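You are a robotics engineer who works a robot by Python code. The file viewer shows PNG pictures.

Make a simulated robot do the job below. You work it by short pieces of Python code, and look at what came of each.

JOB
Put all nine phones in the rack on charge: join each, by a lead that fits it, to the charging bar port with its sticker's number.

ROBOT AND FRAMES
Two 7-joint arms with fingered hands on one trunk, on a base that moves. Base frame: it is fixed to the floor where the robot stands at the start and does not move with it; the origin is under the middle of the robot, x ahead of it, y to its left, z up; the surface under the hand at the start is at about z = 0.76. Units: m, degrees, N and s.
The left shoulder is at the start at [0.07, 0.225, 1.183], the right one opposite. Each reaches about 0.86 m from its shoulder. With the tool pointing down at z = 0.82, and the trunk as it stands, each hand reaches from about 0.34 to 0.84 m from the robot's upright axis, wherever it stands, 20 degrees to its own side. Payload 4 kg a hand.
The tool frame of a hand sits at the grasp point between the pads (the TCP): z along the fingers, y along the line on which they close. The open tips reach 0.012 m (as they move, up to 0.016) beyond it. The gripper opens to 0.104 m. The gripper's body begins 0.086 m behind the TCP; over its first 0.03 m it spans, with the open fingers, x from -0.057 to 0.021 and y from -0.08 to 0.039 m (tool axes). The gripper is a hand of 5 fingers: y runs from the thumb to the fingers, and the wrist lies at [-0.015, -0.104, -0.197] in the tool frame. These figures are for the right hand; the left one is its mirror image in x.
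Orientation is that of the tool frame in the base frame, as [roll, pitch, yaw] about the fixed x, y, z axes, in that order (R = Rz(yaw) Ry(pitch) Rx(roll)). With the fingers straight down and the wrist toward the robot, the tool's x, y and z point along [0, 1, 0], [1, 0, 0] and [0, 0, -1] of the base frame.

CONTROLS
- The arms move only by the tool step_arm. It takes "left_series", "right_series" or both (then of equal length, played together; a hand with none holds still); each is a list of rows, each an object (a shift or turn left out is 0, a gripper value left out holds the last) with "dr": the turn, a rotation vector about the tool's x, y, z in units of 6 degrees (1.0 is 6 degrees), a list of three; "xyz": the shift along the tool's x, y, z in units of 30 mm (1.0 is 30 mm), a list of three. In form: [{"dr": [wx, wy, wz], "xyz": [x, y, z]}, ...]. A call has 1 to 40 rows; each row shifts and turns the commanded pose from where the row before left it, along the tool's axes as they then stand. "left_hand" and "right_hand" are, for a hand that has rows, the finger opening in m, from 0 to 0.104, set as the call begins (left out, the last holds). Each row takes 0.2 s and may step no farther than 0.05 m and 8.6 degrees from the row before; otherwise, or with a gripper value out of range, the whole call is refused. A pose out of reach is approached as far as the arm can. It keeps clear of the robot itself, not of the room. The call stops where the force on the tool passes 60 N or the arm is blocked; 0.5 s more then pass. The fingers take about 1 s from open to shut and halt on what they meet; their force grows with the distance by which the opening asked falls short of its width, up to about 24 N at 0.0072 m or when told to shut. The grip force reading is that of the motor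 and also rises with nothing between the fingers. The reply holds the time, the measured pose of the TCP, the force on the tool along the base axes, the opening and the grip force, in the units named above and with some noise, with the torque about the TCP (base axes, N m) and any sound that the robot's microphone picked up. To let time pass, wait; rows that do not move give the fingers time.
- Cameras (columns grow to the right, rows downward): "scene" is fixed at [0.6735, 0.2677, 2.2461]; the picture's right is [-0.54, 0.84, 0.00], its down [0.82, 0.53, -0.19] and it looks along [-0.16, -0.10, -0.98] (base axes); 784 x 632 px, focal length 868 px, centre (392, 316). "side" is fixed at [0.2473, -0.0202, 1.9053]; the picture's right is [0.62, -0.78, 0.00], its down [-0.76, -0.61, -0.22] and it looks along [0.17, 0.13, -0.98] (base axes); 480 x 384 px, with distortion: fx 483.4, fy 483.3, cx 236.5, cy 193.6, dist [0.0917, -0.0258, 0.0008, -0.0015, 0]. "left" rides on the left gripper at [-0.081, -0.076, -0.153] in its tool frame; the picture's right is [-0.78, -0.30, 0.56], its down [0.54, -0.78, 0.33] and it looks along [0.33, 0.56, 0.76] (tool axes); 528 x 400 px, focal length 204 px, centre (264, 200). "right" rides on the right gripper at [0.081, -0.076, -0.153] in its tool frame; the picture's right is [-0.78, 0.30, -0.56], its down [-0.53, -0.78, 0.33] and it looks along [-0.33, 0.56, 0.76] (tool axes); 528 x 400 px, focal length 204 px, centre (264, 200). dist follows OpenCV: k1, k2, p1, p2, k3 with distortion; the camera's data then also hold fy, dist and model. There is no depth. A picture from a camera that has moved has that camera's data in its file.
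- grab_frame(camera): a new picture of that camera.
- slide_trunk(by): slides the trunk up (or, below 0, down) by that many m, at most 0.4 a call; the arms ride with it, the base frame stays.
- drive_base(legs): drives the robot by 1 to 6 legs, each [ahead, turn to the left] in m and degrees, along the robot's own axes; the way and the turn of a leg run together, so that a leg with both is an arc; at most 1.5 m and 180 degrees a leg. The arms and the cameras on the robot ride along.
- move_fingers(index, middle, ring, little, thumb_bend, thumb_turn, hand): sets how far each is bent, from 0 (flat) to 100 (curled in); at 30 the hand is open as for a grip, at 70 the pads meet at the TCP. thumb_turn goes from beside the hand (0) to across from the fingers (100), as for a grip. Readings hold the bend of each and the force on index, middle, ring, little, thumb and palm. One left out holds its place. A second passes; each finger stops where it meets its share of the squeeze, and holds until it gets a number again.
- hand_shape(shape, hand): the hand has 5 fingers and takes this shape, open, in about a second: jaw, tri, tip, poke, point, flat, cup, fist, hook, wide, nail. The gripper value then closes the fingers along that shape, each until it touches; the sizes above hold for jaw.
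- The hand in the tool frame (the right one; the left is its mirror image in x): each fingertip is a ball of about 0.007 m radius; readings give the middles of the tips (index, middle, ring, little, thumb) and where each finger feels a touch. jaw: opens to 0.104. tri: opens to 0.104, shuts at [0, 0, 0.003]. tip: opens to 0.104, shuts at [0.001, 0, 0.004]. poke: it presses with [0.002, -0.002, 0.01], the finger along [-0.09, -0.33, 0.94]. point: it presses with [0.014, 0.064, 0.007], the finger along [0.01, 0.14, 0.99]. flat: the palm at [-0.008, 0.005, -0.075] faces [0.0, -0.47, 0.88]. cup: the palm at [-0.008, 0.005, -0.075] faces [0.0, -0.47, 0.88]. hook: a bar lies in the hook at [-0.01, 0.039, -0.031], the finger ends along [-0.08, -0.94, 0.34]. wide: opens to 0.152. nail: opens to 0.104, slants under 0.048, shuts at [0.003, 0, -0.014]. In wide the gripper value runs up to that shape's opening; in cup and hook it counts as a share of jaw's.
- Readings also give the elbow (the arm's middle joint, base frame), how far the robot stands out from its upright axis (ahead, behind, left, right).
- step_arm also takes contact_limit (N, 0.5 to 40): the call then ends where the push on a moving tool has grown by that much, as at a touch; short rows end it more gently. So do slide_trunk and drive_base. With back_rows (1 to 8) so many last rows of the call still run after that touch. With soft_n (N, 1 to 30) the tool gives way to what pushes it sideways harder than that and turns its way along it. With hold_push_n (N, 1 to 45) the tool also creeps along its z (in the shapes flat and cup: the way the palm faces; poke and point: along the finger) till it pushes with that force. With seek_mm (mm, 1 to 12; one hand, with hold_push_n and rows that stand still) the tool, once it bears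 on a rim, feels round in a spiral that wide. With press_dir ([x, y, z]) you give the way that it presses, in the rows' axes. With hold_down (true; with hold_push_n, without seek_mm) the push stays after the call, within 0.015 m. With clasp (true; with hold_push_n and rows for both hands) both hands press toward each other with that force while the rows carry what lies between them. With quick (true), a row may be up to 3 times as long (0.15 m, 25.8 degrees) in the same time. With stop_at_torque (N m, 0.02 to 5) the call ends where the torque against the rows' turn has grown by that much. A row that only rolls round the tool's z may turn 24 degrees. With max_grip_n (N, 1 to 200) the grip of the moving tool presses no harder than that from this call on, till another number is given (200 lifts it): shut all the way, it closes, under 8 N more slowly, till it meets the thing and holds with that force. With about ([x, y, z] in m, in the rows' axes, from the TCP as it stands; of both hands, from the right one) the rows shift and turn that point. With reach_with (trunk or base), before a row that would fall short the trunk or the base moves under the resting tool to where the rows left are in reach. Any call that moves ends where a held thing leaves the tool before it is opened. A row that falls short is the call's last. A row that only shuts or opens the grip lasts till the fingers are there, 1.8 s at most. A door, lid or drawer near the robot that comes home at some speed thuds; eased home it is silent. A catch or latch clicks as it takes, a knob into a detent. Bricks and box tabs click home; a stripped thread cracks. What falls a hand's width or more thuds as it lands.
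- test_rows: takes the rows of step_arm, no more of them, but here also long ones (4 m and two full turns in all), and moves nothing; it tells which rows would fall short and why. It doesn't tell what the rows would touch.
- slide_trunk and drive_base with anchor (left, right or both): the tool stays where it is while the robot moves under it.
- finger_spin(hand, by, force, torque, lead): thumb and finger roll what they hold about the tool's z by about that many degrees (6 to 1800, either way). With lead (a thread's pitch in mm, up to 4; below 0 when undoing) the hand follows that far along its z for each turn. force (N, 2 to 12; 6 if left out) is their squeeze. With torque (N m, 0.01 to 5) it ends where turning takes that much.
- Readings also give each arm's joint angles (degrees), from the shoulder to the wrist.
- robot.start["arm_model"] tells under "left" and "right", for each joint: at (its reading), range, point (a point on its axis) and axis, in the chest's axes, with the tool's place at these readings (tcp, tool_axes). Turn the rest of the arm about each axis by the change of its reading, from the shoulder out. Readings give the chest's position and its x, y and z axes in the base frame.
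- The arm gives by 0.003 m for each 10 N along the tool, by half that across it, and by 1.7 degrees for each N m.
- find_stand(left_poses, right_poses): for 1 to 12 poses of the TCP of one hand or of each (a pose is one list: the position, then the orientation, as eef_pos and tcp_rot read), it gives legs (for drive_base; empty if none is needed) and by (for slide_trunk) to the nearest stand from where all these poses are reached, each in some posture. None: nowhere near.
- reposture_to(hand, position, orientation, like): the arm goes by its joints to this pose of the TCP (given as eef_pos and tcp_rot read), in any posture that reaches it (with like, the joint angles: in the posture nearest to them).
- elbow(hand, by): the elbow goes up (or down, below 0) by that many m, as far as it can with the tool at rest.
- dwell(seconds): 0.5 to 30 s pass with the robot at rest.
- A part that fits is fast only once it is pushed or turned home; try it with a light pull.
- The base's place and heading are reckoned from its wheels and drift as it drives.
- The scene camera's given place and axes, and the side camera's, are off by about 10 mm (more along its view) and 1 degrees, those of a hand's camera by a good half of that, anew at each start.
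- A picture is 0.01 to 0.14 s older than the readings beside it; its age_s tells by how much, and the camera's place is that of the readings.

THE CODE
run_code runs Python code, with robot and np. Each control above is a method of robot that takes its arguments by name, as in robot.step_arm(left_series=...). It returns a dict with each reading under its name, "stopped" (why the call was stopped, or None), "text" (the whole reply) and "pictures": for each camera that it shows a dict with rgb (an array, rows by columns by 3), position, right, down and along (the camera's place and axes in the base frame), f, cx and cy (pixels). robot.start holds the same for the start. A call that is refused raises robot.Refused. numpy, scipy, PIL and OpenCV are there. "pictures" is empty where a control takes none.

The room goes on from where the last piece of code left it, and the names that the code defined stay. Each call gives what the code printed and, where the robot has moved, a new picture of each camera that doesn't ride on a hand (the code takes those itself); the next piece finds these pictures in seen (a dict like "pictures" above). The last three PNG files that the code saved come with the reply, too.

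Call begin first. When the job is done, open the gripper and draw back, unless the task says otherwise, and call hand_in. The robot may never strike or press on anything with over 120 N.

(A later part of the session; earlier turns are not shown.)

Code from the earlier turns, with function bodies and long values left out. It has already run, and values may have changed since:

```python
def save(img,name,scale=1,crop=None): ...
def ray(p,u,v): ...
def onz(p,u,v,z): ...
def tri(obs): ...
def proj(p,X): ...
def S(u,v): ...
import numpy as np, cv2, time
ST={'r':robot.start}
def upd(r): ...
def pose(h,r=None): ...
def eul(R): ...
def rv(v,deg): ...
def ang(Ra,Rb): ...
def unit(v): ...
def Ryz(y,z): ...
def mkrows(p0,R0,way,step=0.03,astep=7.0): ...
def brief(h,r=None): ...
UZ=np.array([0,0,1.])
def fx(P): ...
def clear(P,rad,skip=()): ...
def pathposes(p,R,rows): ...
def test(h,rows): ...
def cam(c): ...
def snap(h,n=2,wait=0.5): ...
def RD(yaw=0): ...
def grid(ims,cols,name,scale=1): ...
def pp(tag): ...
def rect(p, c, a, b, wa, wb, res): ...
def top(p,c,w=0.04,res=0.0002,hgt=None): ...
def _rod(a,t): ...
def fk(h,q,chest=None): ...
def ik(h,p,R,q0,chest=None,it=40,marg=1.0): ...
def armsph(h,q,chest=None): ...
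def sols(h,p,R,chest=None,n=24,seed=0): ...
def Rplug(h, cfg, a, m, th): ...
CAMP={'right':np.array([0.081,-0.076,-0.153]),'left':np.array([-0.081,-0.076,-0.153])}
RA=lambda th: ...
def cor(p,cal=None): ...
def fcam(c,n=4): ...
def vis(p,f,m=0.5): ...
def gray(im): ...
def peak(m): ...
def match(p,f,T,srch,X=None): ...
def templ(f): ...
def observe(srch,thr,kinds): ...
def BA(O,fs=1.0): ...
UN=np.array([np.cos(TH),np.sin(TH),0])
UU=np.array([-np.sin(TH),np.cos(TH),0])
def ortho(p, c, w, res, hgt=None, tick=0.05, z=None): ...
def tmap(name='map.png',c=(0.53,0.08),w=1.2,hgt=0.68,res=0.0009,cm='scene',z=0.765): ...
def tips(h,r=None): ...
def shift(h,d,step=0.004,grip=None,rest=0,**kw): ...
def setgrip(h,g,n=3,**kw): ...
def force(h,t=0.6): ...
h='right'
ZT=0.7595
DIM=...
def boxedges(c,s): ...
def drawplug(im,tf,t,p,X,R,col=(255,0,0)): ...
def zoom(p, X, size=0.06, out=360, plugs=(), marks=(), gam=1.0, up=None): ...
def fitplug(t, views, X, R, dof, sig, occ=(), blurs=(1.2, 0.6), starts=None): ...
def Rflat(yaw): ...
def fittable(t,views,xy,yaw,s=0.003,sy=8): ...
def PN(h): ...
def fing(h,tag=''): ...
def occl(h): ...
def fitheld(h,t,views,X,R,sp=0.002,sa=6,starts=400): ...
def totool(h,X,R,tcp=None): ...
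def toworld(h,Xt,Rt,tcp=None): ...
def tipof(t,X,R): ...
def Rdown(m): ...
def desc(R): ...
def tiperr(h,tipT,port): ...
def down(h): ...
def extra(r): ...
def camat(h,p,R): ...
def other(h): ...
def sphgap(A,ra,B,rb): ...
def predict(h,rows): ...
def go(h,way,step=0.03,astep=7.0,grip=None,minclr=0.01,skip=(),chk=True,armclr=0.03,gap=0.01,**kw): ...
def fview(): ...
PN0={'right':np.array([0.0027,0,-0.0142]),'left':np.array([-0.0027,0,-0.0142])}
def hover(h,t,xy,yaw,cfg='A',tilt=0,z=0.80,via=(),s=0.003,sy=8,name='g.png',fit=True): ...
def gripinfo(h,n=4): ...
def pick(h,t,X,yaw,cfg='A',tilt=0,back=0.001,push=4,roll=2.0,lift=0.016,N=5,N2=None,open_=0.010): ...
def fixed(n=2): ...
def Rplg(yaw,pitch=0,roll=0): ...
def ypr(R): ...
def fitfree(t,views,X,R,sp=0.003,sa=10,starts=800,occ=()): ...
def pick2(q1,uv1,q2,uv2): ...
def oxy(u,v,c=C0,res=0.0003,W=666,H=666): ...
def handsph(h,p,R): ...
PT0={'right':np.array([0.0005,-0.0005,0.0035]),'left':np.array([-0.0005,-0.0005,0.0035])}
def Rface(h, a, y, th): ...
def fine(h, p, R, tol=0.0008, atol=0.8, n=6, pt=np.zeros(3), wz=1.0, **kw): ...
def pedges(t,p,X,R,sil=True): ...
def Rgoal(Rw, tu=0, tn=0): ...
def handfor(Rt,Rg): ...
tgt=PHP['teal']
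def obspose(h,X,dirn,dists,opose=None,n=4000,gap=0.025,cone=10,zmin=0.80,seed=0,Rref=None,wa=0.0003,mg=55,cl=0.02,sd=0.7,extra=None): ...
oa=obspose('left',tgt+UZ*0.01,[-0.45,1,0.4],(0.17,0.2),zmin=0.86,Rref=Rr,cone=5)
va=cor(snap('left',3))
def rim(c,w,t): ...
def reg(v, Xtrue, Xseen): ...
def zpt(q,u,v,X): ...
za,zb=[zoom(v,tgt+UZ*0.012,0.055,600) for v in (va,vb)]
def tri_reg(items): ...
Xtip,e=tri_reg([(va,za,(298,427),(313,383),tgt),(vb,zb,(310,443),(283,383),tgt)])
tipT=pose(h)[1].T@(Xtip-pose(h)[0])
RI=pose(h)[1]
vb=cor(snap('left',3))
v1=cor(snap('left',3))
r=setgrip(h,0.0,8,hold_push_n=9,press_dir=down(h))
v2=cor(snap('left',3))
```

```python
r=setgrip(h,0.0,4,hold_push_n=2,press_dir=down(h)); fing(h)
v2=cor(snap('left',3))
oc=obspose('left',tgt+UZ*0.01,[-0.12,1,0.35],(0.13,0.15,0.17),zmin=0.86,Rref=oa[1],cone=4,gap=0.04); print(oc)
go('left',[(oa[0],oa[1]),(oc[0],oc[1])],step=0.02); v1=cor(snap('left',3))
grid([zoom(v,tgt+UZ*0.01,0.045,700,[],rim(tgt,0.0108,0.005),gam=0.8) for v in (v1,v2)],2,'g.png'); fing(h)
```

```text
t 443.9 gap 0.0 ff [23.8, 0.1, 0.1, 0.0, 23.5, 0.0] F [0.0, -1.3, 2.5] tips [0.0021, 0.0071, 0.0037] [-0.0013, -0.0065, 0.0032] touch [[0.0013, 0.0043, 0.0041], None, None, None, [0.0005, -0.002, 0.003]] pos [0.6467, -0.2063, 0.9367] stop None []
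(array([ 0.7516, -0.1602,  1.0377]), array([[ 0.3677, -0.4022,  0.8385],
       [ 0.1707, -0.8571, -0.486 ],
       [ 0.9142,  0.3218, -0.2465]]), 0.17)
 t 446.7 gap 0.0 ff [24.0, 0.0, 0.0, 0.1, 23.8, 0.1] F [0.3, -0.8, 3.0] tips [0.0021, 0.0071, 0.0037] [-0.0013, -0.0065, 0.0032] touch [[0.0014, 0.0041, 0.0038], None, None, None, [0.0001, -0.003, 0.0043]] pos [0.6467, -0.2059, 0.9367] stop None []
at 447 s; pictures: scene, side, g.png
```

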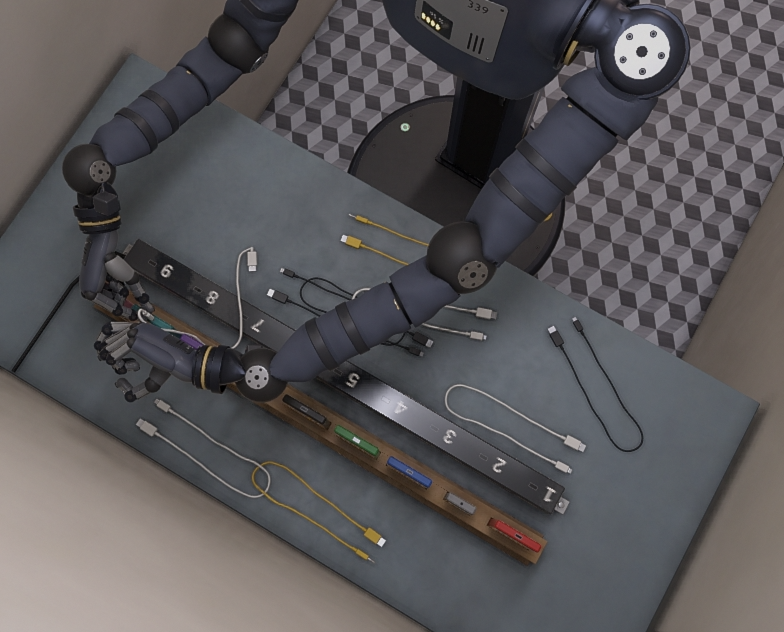

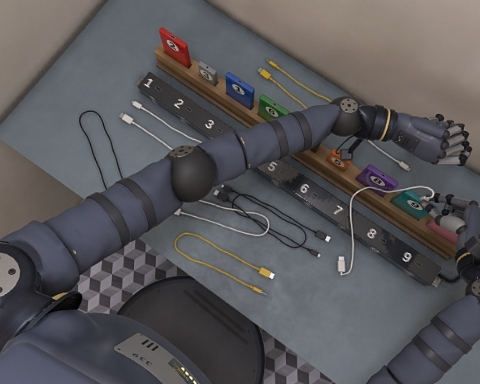

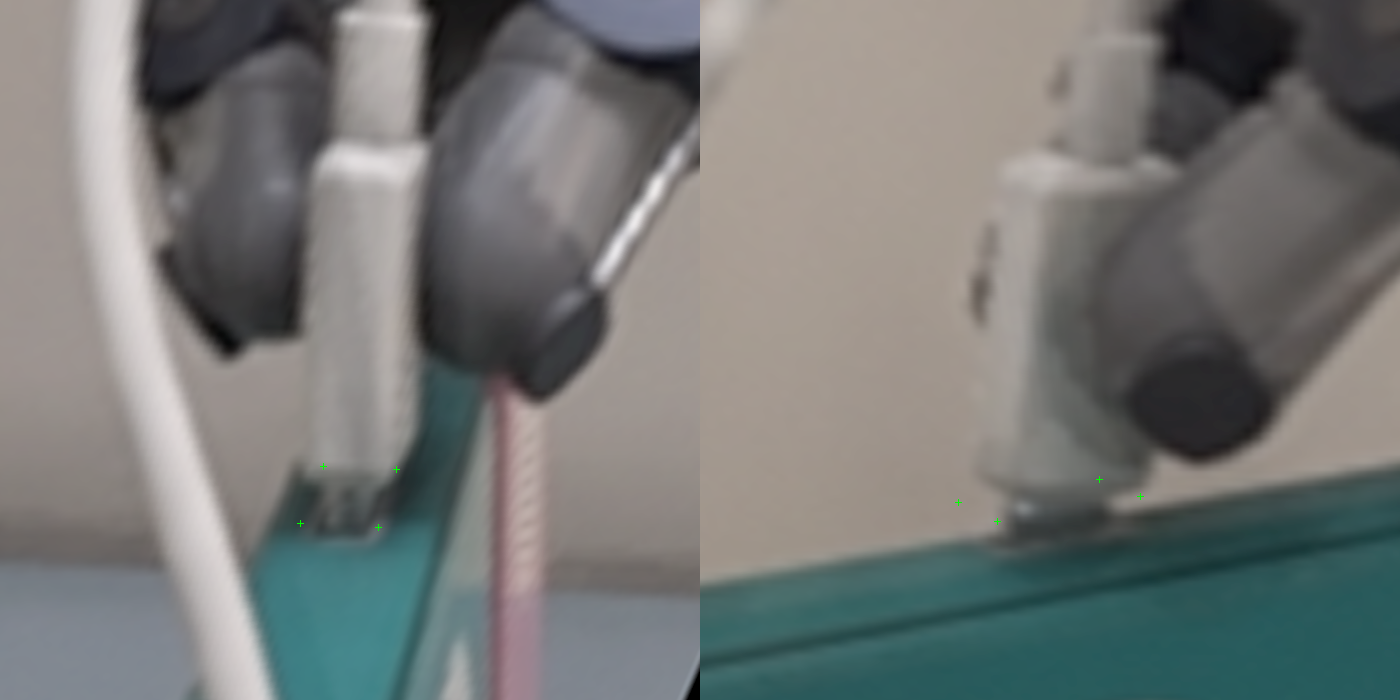

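```python
p,R=pose(h); Q=rv(UN,-3); piv=tgt-UZ*0.002
rows=mkrows(p,R,[(piv+Q@(p-piv)-UU*0.0005,Q@R)],0.0005,1)+[{}]*2
r=upd(robot.step_arm(right_series=rows,hold_push_n=5,press_dir=down(h))); fing(h,'turn'); print(extra(r),tiperr(h,tipT,tgt))
vs=[]
for Fz in (12,17):
    r=setgrip(h,0.0,6,hold_push_n=Fz,press_dir=down(h)); fing(h,'push'); print(extra(r),tiperr(h,tipT,tgt))
    vs.append(cor(snap('left',2,0)))
    if tiperr(h,tipT,tgt)[2]<-9.5: break
r=setgrip(h,0.0,4,hold_push_n=2,press_dir=down(h)); print(tiperr(h,tipT,tgt)); vs.append(cor(snap('left',2,0)))
grid([zoom(v,tgt+UZ*0.01,0.045,500,gam=0.8) for v in vs],3,'g.png')
```

```text
turn t 447.9 gap 0.0 ff [24.3, 0.0, 0.0, 0.0, 24.0, 0.1] F [0.3, -1.1, 4.7] tips [0.0021, 0.0071, 0.0037] [-0.0013, -0.0065, 0.0032] touch [[0.0005, 0.0037, 0.0039], None, None, None, [0.0002, -0.0033, 0.0042]] pos [0.6471, -0.2051, 0.9378] stop None []
{'stopped': None, "right joints allow a turn about the tool's z of": [120.0, -70.0]} [ 0.8 -2.6 -4.5]
push t 449.5 gap 0.0 ff [25.2, 0.0, 0.0, 0.1, 24.9, 0.0] F [-0.2, -1.3, 9.8] tips [0.0021, 0.0071, 0.0037] [0.0003, -0.0063, 0.0028] touch [[0.001, 0.0039, 0.0039], None, None, None, [0.0006, -0.0024, 0.0044]] pos [0.6478, -0.2059, 0.9327] stop None [('heard', 'snap')]
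{'stopped': None, "right joints allow a turn about the tool's z of": [120.0, -70.0], 'heard': 'snap'} [ 1.5 -3.5 -9.6]
[ 1.1 -2.  -8.7]
at 451 s; pictures: scene, side, g.png
```

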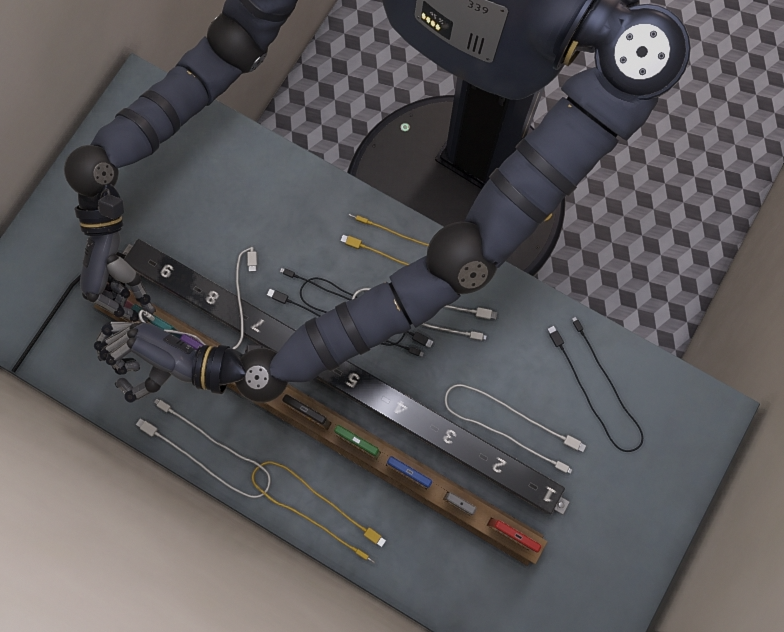

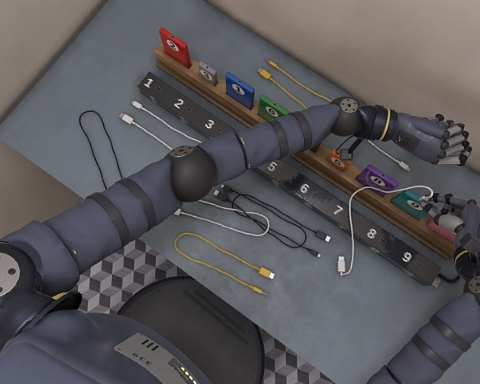

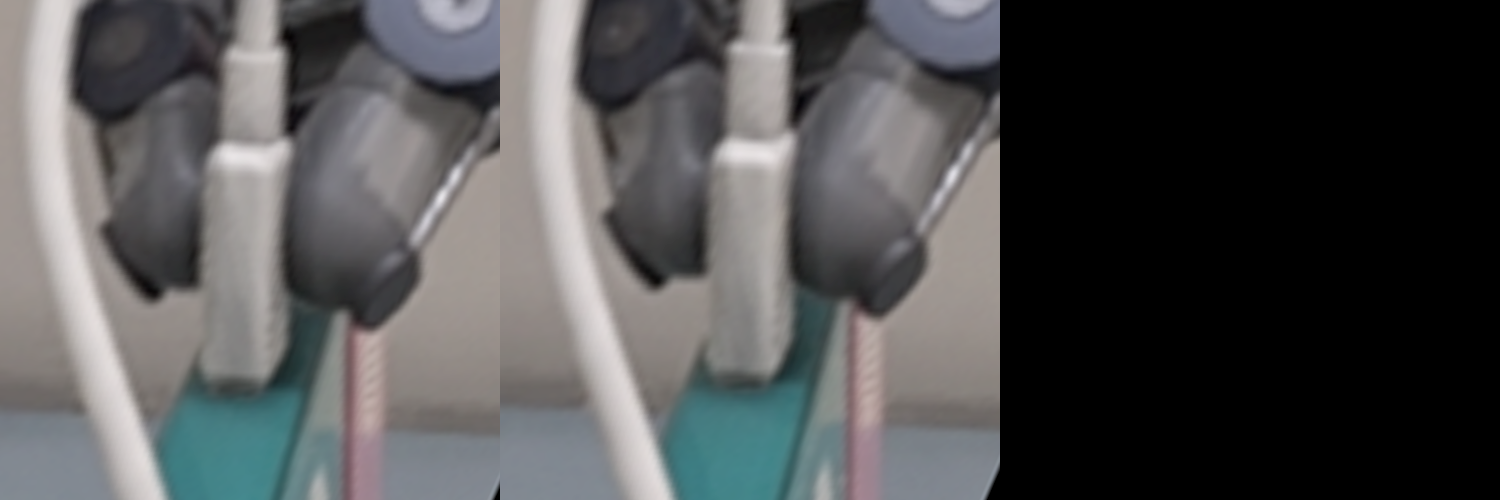

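```python
r=setgrip(h,0.026,4); fing(h,'open')
p,R=pose(h); go(h,[(p-R[:,2]*0.03+UZ*0.01,R)],minclr=None,step=0.008,gap=None)
v=cor(snap('left',2,0)); 
p,R=pose('left'); go('left',[(p+[-0.03,0.1,0.06],R),([0.55,0.2,1.08],Rplug('left','A',-UZ,-UN,45)),([0.48,0.3,1.0],RD(-30))])
p,R=pose(h); go(h,[(p+[-0.03,-0.0,0.06],R),([0.5,-0.3,1.02],RD(0))]); brief(h); print(ST['r']['right_elbow'])
s=cor(snap(h,2))
sc_=cor(fcam('scene',3))
grid([zoom(v,tgt+UZ*0.01,0.08,500,gam=0.8),ortho(sc_,np.array([0.53,-0.17,0.765]),0.3,0.0006),zoom(s,np.array([0.52,-0.15,0.8]),0.3,500,gam=0.8)],3,'g.png')
```

```text
open t 452.3 gap 0.0266 ff [0.0, 0.0, 0.0, 0.0, 0.1, 0.0] F [0.3, -0.3, -0.6] tips [-0.0003, 0.0197, 0.0038] [0.0004, -0.0214, 0.0024] touch None pos [0.6465, -0.204, 0.9334] stop None []
right pos [ 0.4997 -0.3007  1.0193] rot [179.7, 0.0, 90.0] F [0.7, -0.1, 0.0] gap 0.0266 ff [0.0, 0.0, 0.1, 0.0, 0.0, 0.1] q [19.7, 42.3, -7.8, 123.2, 36.7, -93.6, 27.0] stop None
[0.1703, -0.4437, 1.043]
at 463 s; pictures: scene, side, g.png
```

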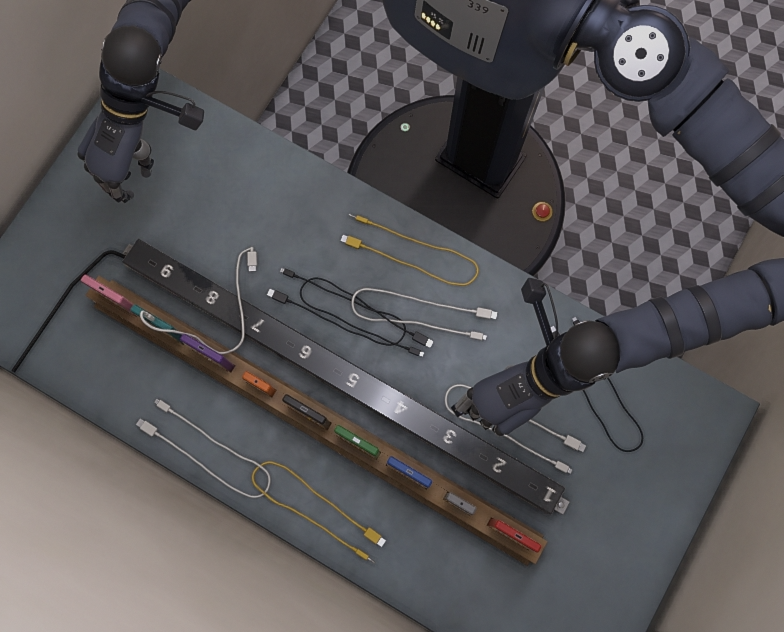

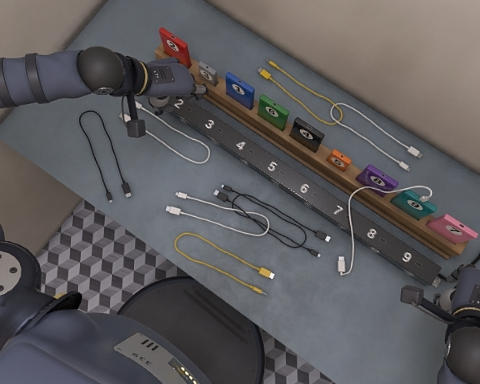

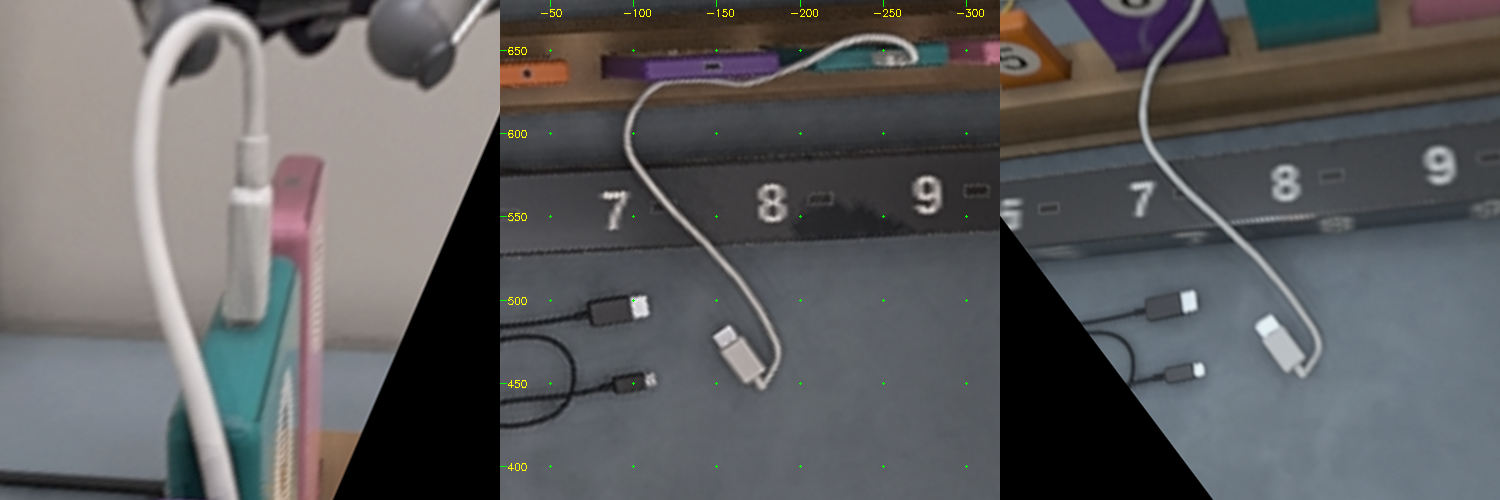

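```python
def hoposes(rec,S,a,m,sg=0.005,sr=0.016,th=25,L=0.025):
    # S: body front centre
    g=other(rec); a=unit(a); m=unit(m-a*(a@m))
    Rg=Rplug(g,'B',a,m,90); pg=S-a*sg+m*0.0047-Rg@PN0[g]
    Rr=Rface(rec,a,m,th); pr=S-a*sr-Rr@PT0[rec]
    return (pg,Rg),(pr,Rr)
SEED={'right':[25,25,-25,105,40,-70,20],'left':[25,25,-25,105,40,-70,20]}
S_=np.array([0.50,-0.02,0.95])
for yaw in (-40,-20,0,20):
  for el in (20,35,50):
    a=rv(UZ,yaw)@[0,np.cos(np.radians(el)),-np.sin(np.radians(el))]; m=UZ
    G_,R_=hoposes('right',S_,a,m)
    qg,eg=ik('left',*G_,SEED['left'],it=80); qr,er=ik('right',*R_,SEED['right'],it=80)
    A,ra=handsph('left',*G_); B,rb=handsph('right',*R_)
    print(yaw,el,qg.round(),round(eg,3),qr.round(),round(er,3),clear(A,ra),clear(B,rb),clear(*armsph('right',qr)),fk('right',qr)[2][3])
```

```text
-40 20 [ 32.  15. -38. 100.  47. -76.  12.] 0.0 [  8.  13. -12.  82. 127. -63. -94.] 0.0 (0.0898, 'phones', 8) (0.1074, 'bar', 14) (0.1072, 'bar', 6) [ 0.1325 -0.2979  0.9522]
-40 35 [ 30.  15. -32.  94.  61. -74.   8.] 0.0 [  9.  22. -19.  93. 115. -51. -73.] 0.0 (0.0788, 'phones', 8) (0.1134, 'phones', 8) (0.1531, 'bar', 6) [ 0.1398 -0.3407  0.9667]
-40 50 [ 29.  13. -27.  86.  75. -73.   4.] 0.0 [ 15.  27. -25.  99.  97. -48. -46.] 0.0 (0.064, 'phones', 9) (0.1114, 'phones', 8) (0.165, 'wallR', 2) [ 0.1663 -0.3679  0.9863]
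-20 20 [ 26.  12. -37. 108.  27. -78.  33.] 0.0 [ 23.  12. -16.  61. 127. -86. -91.] 0.0 (0.0916, 'phones', 2) (0.0688, 'bar', 14) (0.0685, 'bar', 6) [ 0.2166 -0.2905  0.9795]
-20 35 [ 22.  13. -30. 105.  41. -70.  29.] 0.0 [ 24.  18. -20.  73. 118. -77. -76.] 0.0 (0.0882, 'phones', 2) (0.0863, 'phones', 14) (0.0863, 'phones', 6) [ 0.2146 -0.3185  0.9862]
-20 50 [ 18.  12. -24. 100.  56. -64.  23.] 0.0 [ 27.  21. -25.  81. 106. -73. -59.] 0.0 (0.0831, 'phones', 9) (0.0968, 'phones', 8) (0.1119, 'phones', 6) [ 0.2285 -0.3367  1.0006]
0 20 [ 21.   6. -38. 111.   7. -84.  50.] 0.0 [  46.    5.  -22.   24.  123. -112.  -98.] 0.0 (0.09, 'phones', 2) (-0.0056, 'phones', 14) (-0.0056, 'phones', 6) [ 0.3191 -0.2482  1.0523]
0 35 [ 15.   8. -30. 113.  17. -71.  49.] 0.0 [  41.   11.  -25.   46.  117. -101.  -83.] 0.0 (0.0886, 'phones', 2) (0.0198, 'phones', 14) (0.0196, 'phones', 6) [ 0.297  -0.2792  1.0343]
0 50 [  9.   8. -23. 111.  30. -59.  44.] 0.0 [ 42.  14. -29.  58. 109. -95. -70.] 0.0 (0.0863, 'phones', 2) (0.0674, 'phones', 14) (0.0672, 'phones', 6) [ 0.2972 -0.2963  1.0391]
20 20 [ 18.  -1. -40. 110. -13. -91.  64.] 0.0 [  57.    9.  -74.   24.  163. -114. -102.] 0.052 (0.0931, 'phones', 2) (-0.0375, 'phones', 14) (-0.0131, 'phones', 6) [ 0.3483 -0.2565  1.0927]
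20 35 [  9.  -1. -33. 115.  -9. -75.  65.] 0.0 [  64.    5.  -87.   16.  163. -114. -102.] 0.023 (0.0937, 'phones', 2) (0.0054, 'phones', 14) (0.0173, 'phones', 6) [ 0.3664 -0.2353  1.1222]
20 50 [  0.  -2. -25. 116.  -1. -58.  62.] 0.0 [  64.    1.  -56.   14.  122. -114.  -95.] 0.0 (0.0933, 'phones', 2) (0.0589, 'phones', 12) (0.0592, 'phones', 6) [ 0.3722 -0.2165  1.1347]
at 463 s; pictures: none, as the robot has not moved
```

```python
lib=r'''
def hoframe(rec,yaw=45,el=42):
    s=1 if rec=='right' else -1
    a=rv(UZ,-s*yaw)@[0,s*np.cos(np.radians(el)),-np.sin(np.radians(el))]; m=unit(UZ-a*a[2]); return np.stack([a,np.cross(m,a),m],1)
def recpose(rec,t,X,R,sr,th=20,back=0,side=0):
    # receiver pose for plug centre X, frame R (z toward the giver); sr from the body's front
    a,m=R[:,0],R[:,2]; Rr=Rface(rec,a,m,th); xs=Rr[:,0]*(1 if rec=='right' else -1); w=unit(xs-a*(a@xs))
    return X+a*(DIM[t][0][0]/2-sr-back)-w*side-Rr@PT0[rec],Rr
def go2(ways,step=0.03,astep=7.0,grips={},**kw):
    rows={h:mkrows(*pose(h),w,step,astep) for h,w in ways.items()}; n=max(len(r) for r in rows.values())
    for h in rows:
        c,q,g=predict(h,rows[h])
        if c[0]<0.03: raise RuntimeError('%s arm clearance %s'%(h,c))
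        c=min((clear(*handsph(h,a,b),('table',)) for a,b in pathposes(*pose(h),rows[h])),key=lambda x:x[0])
        if c[0]<0.003: raise RuntimeError('%s clearance %s'%(h,c))
        rows[h]+=[{}]*(n-len(rows[h]))
    for i in range(0,n,40):
        a={h+'_series':rows[h][i:i+40] for h in rows}
        t=robot.test_rows(**a)
        if 'every row is in reach' not in t: raise RuntimeError(t['text'].split('\n')[0])
        a.update({h+'_hand':float(g) for h,g in grips.items()}); r=upd(robot.step_arm(**a,**kw))
        if r['stopped']: print('STOPPED',r['stopped']); break
    return r
'''
open('lib21.py','w').write(lib); exec(lib)
RH=hoframe('right'); XH=np.array([0.49,-0.02,0.96]); a,m=RH[:,0],RH[:,2]
Rg=Rplug('left','B',a,m,90); pg=XH+a*(0.0125-0.005)+m*0.0047-Rg@PN0['left']
setgrip('left',0.010); setgrip('right',0.022)
go('left',[(pg+UZ*0.03+[0,0.1,0],Rg),(pg,Rg)]); brief('left')
go('right',[recpose('right','A',XH,RH,0.017,20,0.06,0.06),recpose('right','A',XH,RH,0.017,20,0.018,0.028)],gap=-0.005); brief('right')
fin=recpose('right','A',XH,RH,0.017,20); print(test('right',mkrows(*pose('right'),[fin],0.005)))
vl=cor(snap('left',2)); vr=cor(snap('right',2,0))
grid([zoom(v,XH,0.12,600,[('A',XH,RH)],list(tips('left')[[0,4]])+list(tips('right')[[0,4]]),gam=0.7) for v in (vl,vr)],2,'g.png')
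```

```text
left pos [ 0.4933 -0.0176  0.9428] rot [-180.0, 41.8, 44.8] F [-0.1, 0.9, -0.1] gap 0.0103 ff [0.1, 0.0, 0.0, 0.1, 0.0, 0.0] q [55.9, 32.4, -72.7, 86.8, 102.2, -46.4, 2.5] stop None
right pos [ 0.497  -0.0536  0.9767] rot [130.2, -13.6, 149.9] F [-0.4, 0.3, 0.2] gap 0.0225 ff [0.1, 0.0, 0.1, 0.1, 0.0, 0.0] q [5.0, 20.4, -12.1, 105.0, 92.9, -47.0, -52.9] stop None
(True, 'every row is in reach')
at 472 s; pictures: scene, side, g.png
```

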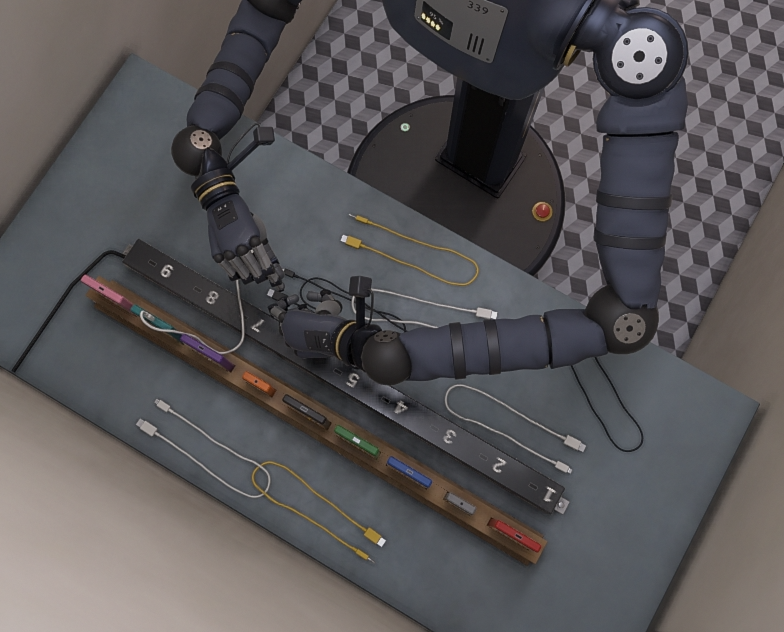

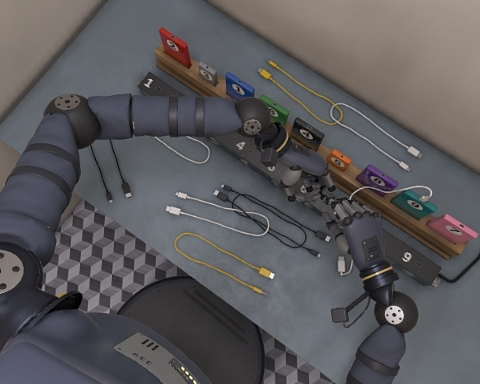

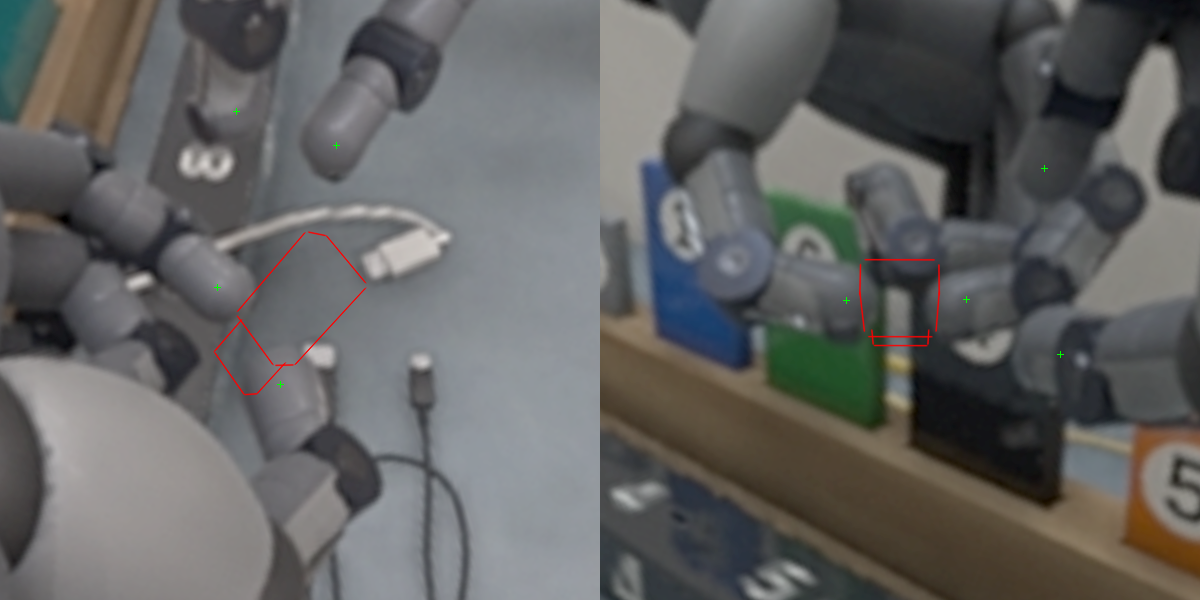

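```python
setgrip('left',0.008)
pl,Rl=pose('left'); XH2=pl+Rl@PN0['left']-m*0.0047-a*(0.0125-0.005)
fin=recpose('right','A',XH2,RH,0.018,20)
go('right',fin,gap=None,step=0.006); fine('right',fin[0],fin[1],0.001,n=3)
def rel():
    T=np.vstack([tips('left')[[0,4]],tips('right')[[0,4]]]); c=T[:2].mean(0); return ((T-c)@RH*1000).round(1).tolist()
print(rel(),ST['r']['right_finger forces'],ST['r']['left_finger forces'])
setgrip('right',0.003); print(rel(),ST['r']['right_finger forces'],ST['r']['left_finger forces'])
vl=cor(snap('left',2)); vr=cor(snap('right',2,0))
for i in range(5):
    r=shift('right',a*0.0015,0.002); print(rel(),r['right_finger forces'],r['left_finger forces'],r.get('right_touch'))
    if max(r['right_finger forces'])>1: break
grid([zoom(v,XH,0.1,500,[('A',XH2,RH)],gam=0.7) for v in (vl,vr)],2,'g.png')
setgrip('right',0.022)
go('right',[recpose('right','A',XH,RH,0.017,20,0.03,0.03),recpose('right','A',XH,RH,0.017,20,0.10,0.08)],gap=None,step=0.015)
```

```text
[[-0.7, -11.3, -0.6], [0.7, 11.3, 0.6], [-11.7, -1.1, 14.0], [-12.1, -2.3, -22.6]] [0.1, 0.0, 0.0, 0.1, 0.0, 0.0] [0.0, 0.0, 0.0, 0.0, 0.0, 0.1]
[[-0.7, -11.3, -0.6], [0.7, 11.3, 0.6], [-12.6, -1.6, 3.6], [-12.9, -2.1, -13.1]] [0.1, 0.1, 0.1, 0.0, 0.1, 0.0] [0.0, 0.0, 0.0, 0.0, 0.0, 0.0]
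[[-0.7, -11.3, -0.6], [0.7, 11.3, 0.6], [-12.0, -3.2, 4.4], [-12.2, -4.3, -13.8]] [0.1, 0.0, 0.1, 0.1, 0.0, 0.0] [0.1, 0.1, 0.1, 0.0, 0.0, 0.0] None
[[-0.7, -11.3, -0.6], [0.7, 11.3, 0.6], [-10.0, -2.0, 4.1], [-10.1, -3.1, -14.1]] [0.0, 0.1, 0.0, 0.2, 0.1, 0.0] [0.1, 0.1, 0.0, 0.1, 0.0, 0.0] None
[[-0.7, -11.3, -0.6], [0.7, 11.3, 0.6], [-8.7, -1.7, 3.5], [-8.8, -2.8, -14.7]] [0.0, 0.0, 0.0, 0.0, 0.1, 0.1] [0.1, 0.0, 0.0, 0.0, 0.0, 0.1] None
[[-0.7, -11.3, -0.6], [0.7, 11.3, 0.6], [-7.3, -1.6, 3.6], [-7.5, -2.7, -14.6]] [0.0, 0.0, 0.1, 0.0, 0.0, 0.0] [0.0, 0.0, 0.0, 0.0, 0.0, 0.0] None
[[-0.5, -11.9, -0.4], [0.5, 11.9, 0.4], [-5.4, -2.0, 3.7], [-5.6, -3.0, -14.5]] [0.0, 0.0, 0.1, 0.0, 0.1, 0.0] [0.1, 0.0, 0.1, 0.0, 0.0, 0.0] None
at 484 s; pictures: scene, side, g.png
```

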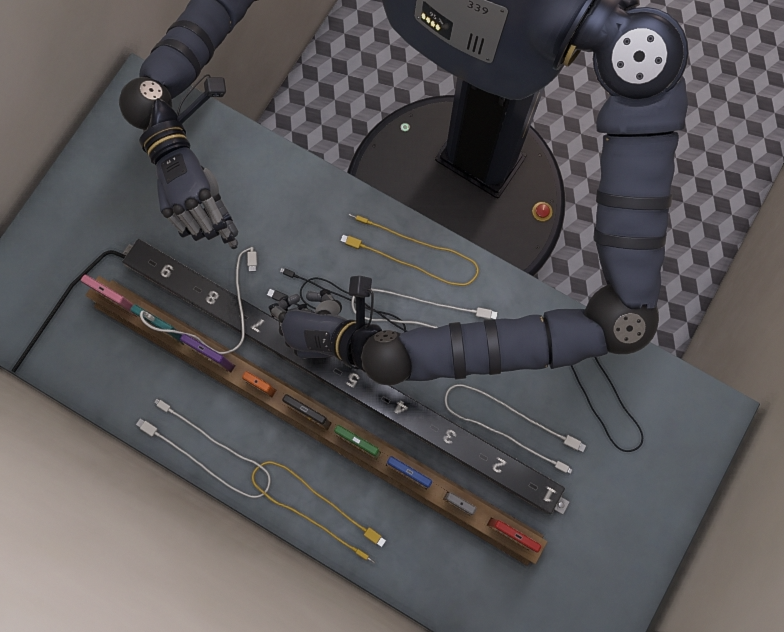

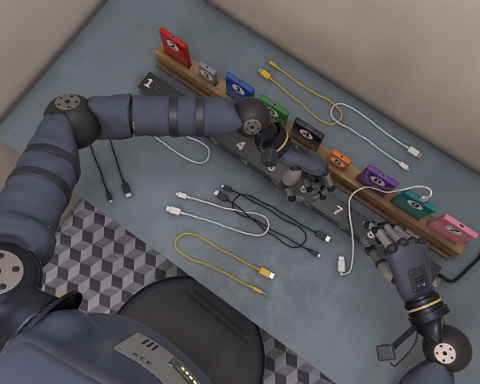

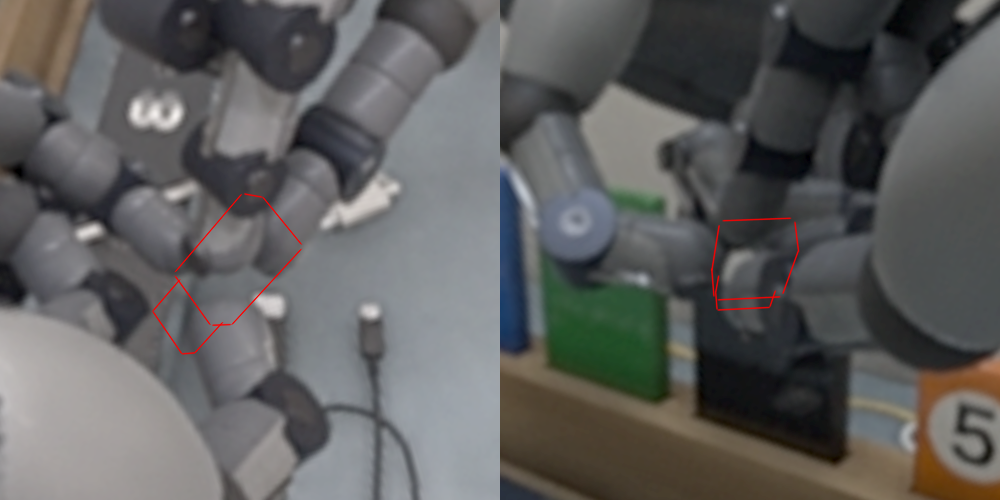

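```python
go('right',([0.46,-0.30,0.93],RD(10))); v1=cor(snap('right',3))
Ro=Rplug('left','A',-UZ,rv(UZ,-55)@-UN,60); c=np.array([0.40,0.07,0.89]); go('left',[([0.45,0.05,0.98],Ro),(c-Ro@CAMP['left'],Ro)],grip=0.026); v2=cor(snap('left',3))
C0=np.array([0.47,-0.165,0.77])
z1=zoom(v1,C0,0.12,600,gam=0.8); z2=zoom(v2,C0,0.12,600,gam=0.8)
grid([z1,z2],2,'g.png')
```

```text
at 494 s; pictures: scene, side, g.png
```

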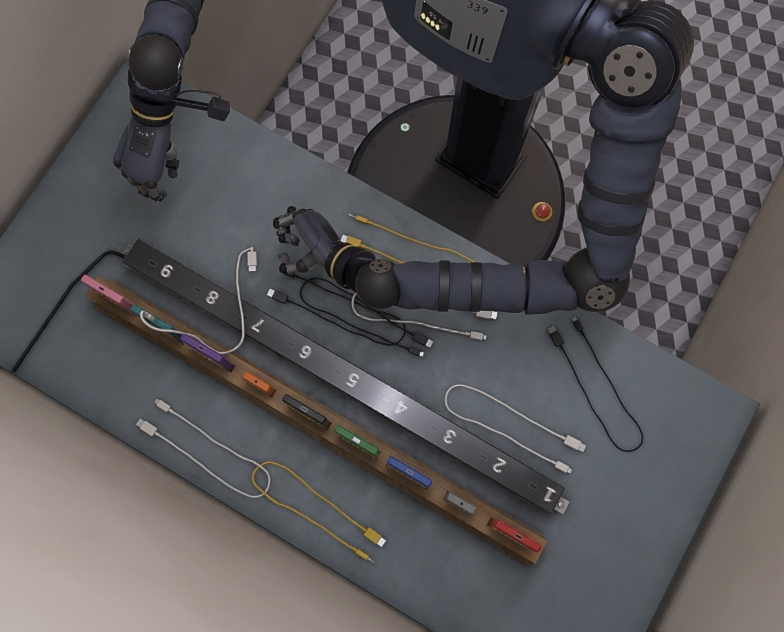

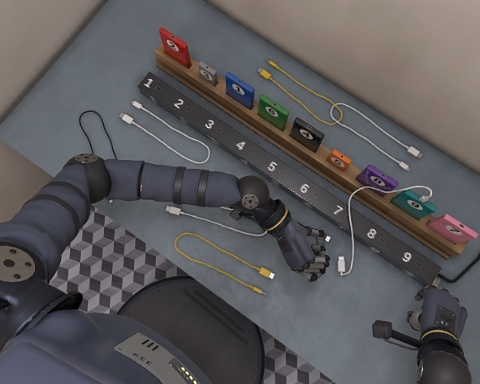

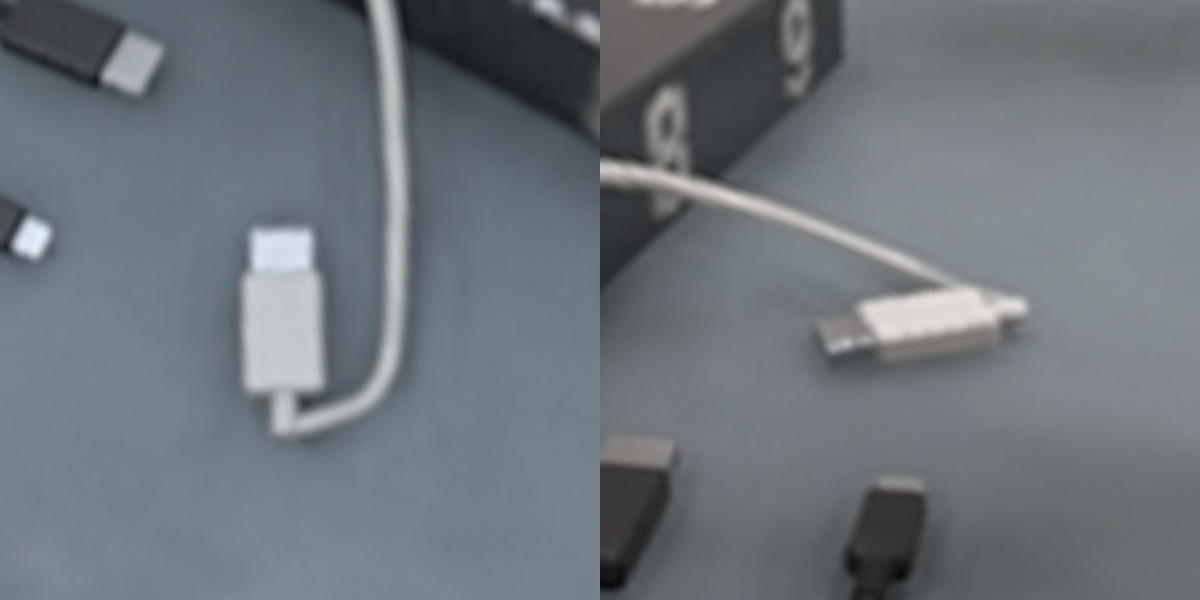

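```python
DIM['A']=((0.025,0.0158,0.0076),(0.0095,0.012,0.0045))
Xa,e=tri([(z1,284,333),(z2,335,322)]); print(Xa,e)
Xa,Ra=fitfree('A',[v1,v2],Xa,Rplg(33,0,0),0.001,(8,6,4)); print(Xa,ypr(Ra))
def epi(qa,uva,qb,pts):
    pts=np.array(pts,float); best=None
    for i in range(len(pts)-1):
        for s in np.linspace(0,1,21):
            X,e=tri([(qa,*uva),(qb,*(pts[i]*(1-s)+pts[i+1]*s))])
            if best is None or e.sum()<best[1]: best=(X,e.sum())
    return best
for uv in [(390,370),(397,280),(397,180),(385,20)]:
    X,e=epi(z1,uv,z2,[(420,305),(350,283),(250,240),(150,200),(80,180),(0,170)]); print(X,(Ra.T@(X-Xa)*1000).round(1),round(e*1000,2))
grid([zoom(v,Xa,0.06,400,[('A',Xa,Ra)],gam=0.8) for v in (v1,v2)],2,'g.png')
```

```text
[ 0.4632 -0.1657  0.7658] [0.0004 0.0004]
[ 0.4635 -0.1653  0.7661] [35.4  1.4  5.2]
[ 0.4694 -0.1874  0.7651] [ -8.  -21.5   1.2] 0.27
[ 0.4833 -0.1793  0.7741] [  8.2 -22.1   9.9] 0.26
[ 0.4971 -0.1693  0.7837] [ 25.5 -21.1  19. ] 0.2
[ 0.5195 -0.1507  0.796 ] [ 54.8 -17.9  30.4] 0.15
at 494 s; pictures: g.png
```

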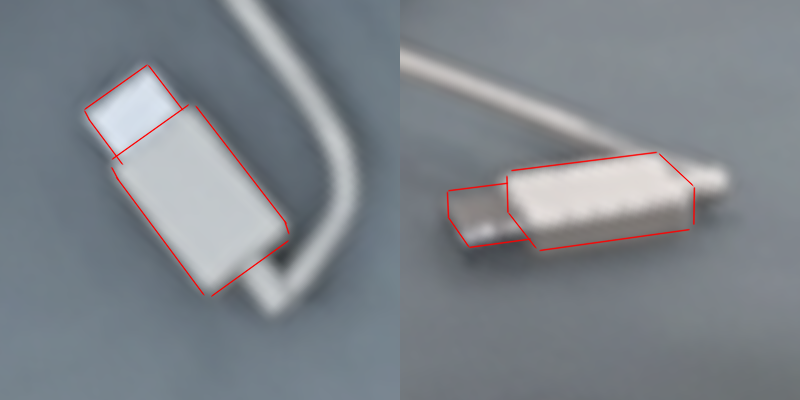

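```python
g='left'; rec='right'
yaw=35.4; a=Rflat(yaw)[:,0]; Rp=Rplug(g,'B',a,UZ,90); Rp=min([rv(a,s*2)@Rp for s in(1,-1)],key=lambda Q:-Q[2,1])
G=Xa+a*(0.0125-0.007); G[2]=0.80
go('right',([0.45,-0.33,1.02],RD(30)))
go(g,[(G+[0,0.08,0.09]-Rp@PN0[g],Rp),(G-Rp@PN0[g],Rp)],grip=0.0225,minclr=0.003); brief(g)
G[2]=0.783; print(fine(g,G,Rp,0.001,pt=PN0[g],wz=0.3,n=4)); v0=cor(snap(g,2,0))
r=upd(robot.step_arm(left_series=[{}]*8,hold_push_n=3,press_dir=down(g))); fing(g,'down'); print((tips(g)[[0,4],2]-ZT)*1000)
v1=cor(snap(g,2,0))
grid([zoom(v,Xa,0.08,500,[('A',Xa,Ra)],gam=0.8) for v in (v0,v1)],2,'g.png')
```

```text
!! arm near (0.0322, 'wallR', 2)
left pos [ 0.4717 -0.1626  0.7848] rot [178.1, -0.2, 34.8] F [0.7, 0.7, 0.5] gap 0.0224 ff [0.0, 0.0, 0.0, 0.1, 0.0, 0.0] q [29.7, -2.9, -58.8, 73.4, 22.4, -53.2, 1.6] stop None
0.7
down t 503.9 gap 0.0224 ff [0.0, 0.1, 0.0, 0.0, 0.0, 0.0] F [0.3, 0.9, 0.1] tips [-0.0036, 0.0176, -0.0142] [-0.0023, -0.0185, -0.0148] touch None pos [0.4707, -0.1597, 0.7591] stop None []
[14.3096 13.8406]
at 504 s; pictures: scene, side, g.png
```

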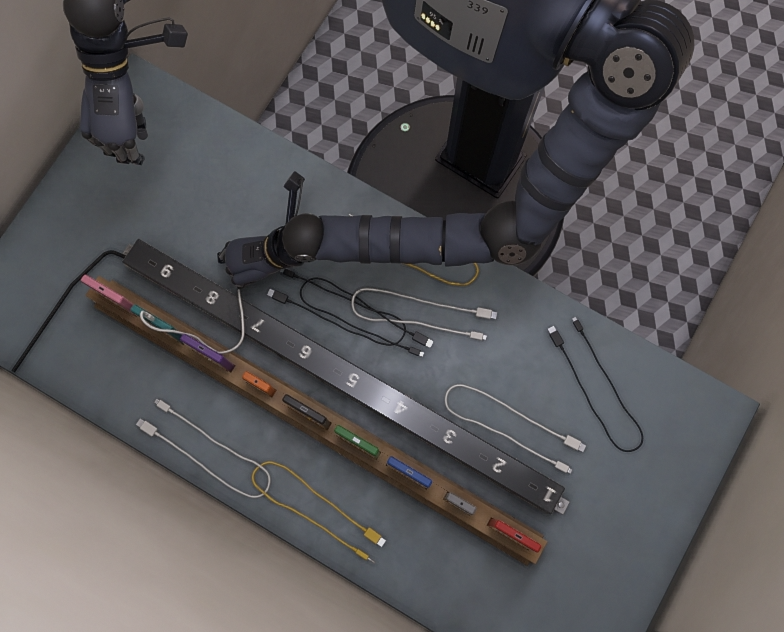

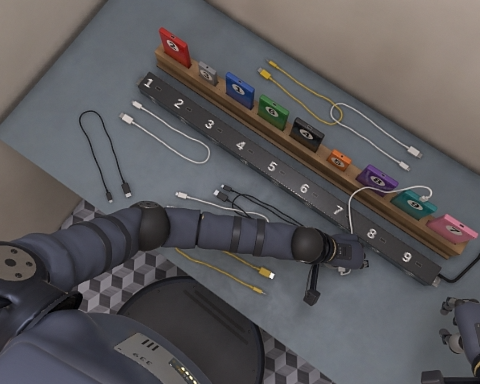

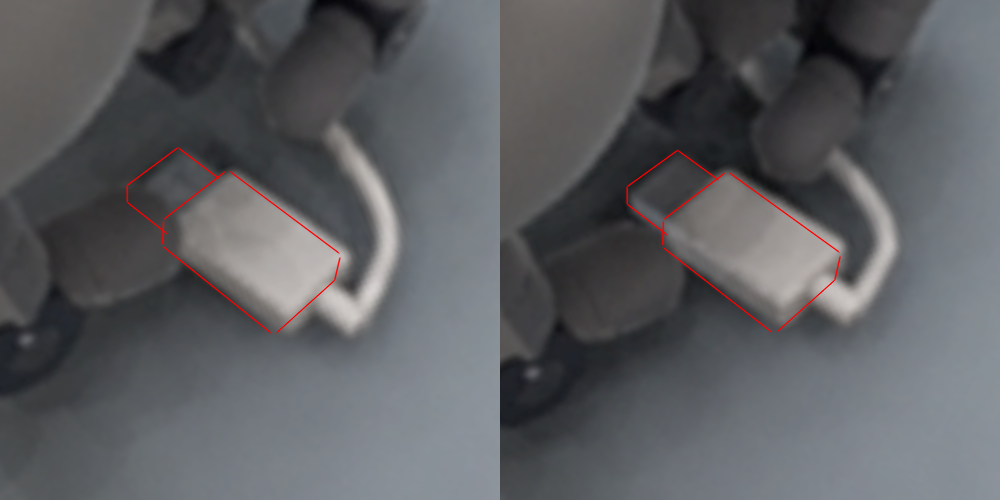

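```python
r=shift(g,-a*0.002-UZ*0.003,0.002)
r=upd(robot.step_arm(left_series=[{}]*8,hold_push_n=4,press_dir=down(g))); fing(g,'down'); print((tips(g)[[0,4],2]-ZT)*1000)
v0=cor(snap(g,1,0))
r=setgrip(g,0.0,5,max_grip_n=10,hold_push_n=4,press_dir=down(g)); fing(g,'shut'); print((tips(g)[[0,4],2]-ZT)*1000)
Xp=Xa.copy(); Xp[2]=ZT+0.004; Xg,Rgt=totool(g,Xp,Rflat(yaw)); Xg[1]=PN(g)[1]; print(Xg)
r=shift(g,[0,0,0.024],0.008); fing(g,'lift')
if r['stopped'] is None and r['left_finger forces'][0]>2:
    RH=hoframe('right'); XH=np.array([0.48,-0.06,0.94]); Rg=RH@Rgt.T; pg=XH-Rg@Xg
    go2({g:[(pg,Rg)],rec:[recpose(rec,'A',XH,RH,0.017,20,0.09,0.08),recpose(rec,'A',XH,RH,0.017,20,0.035,0.04)]},step=0.025,astep=7)
    vl=cor(snap(g,2)); vr=cor(snap(rec,2,0)); fing(g)
    X0,R0=toworld(g,Xg,Rgt)
    grid([zoom(v0,Xa,0.08,500,[('A',Xa,Ra)],gam=0.8)]+[zoom(v,X0,0.08,500,[('A',X0,R0)],gam=0.7) for v in (vl,vr)],3,'g.png')
```

```text
down t 506.5 gap 0.0228 ff [0.0, 0.0, 0.1, 0.0, 4.2, 0.0] F [-0.1, 1.8, 5.2] tips [-0.0021, 0.0187, -0.0137] [-0.0023, -0.0185, -0.0148] touch [None, None, None, None, [-0.0005, -0.0205, -0.0067]] pos [0.469, -0.1621, 0.7542] stop None []
[9.0051 8.8704]
shut t 509.0 gap 0.0116 ff [11.0, 0.0, 0.0, 0.0, 11.8, 0.0] F [0.5, -0.2, 4.6] tips [-0.0033, 0.012, -0.0132] [-0.0036, -0.014, -0.0149] touch [[-0.001, 0.0071, -0.011], None, None, None, [-0.0005, -0.0095, -0.0106]] pos [0.469, -0.162, 0.7539] stop None []
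[8.005 8.796]
[-0.0064 -0.001  -0.0096]
lift t 510.0 gap 0.0112 ff [9.0, 0.0, 0.0, 0.0, 9.1, 0.1] F [-0.1, -0.7, -0.7] tips [-0.0033, 0.012, -0.0132] [-0.0036, -0.014, -0.0149] touch [[-0.0007, 0.0064, -0.0113], None, None, None, [-0.0017, -0.0095, -0.0119]] pos [0.469, -0.1602, 0.7751] stop None []
 t 513.4 gap 0.0112 ff [8.8, 0.0, 0.0, 0.0, 8.7, 0.0] F [0.3, -0.8, 0.2] tips [-0.0033, 0.012, -0.0132] [-0.0036, -0.014, -0.0149] touch [[-0.0009, 0.0074, -0.0108], None, None, None, [-0.0012, -0.0087, -0.0124]] pos [0.4803, -0.0617, 0.9275] stop None []
at 513 s; pictures: scene, side, g.png
```

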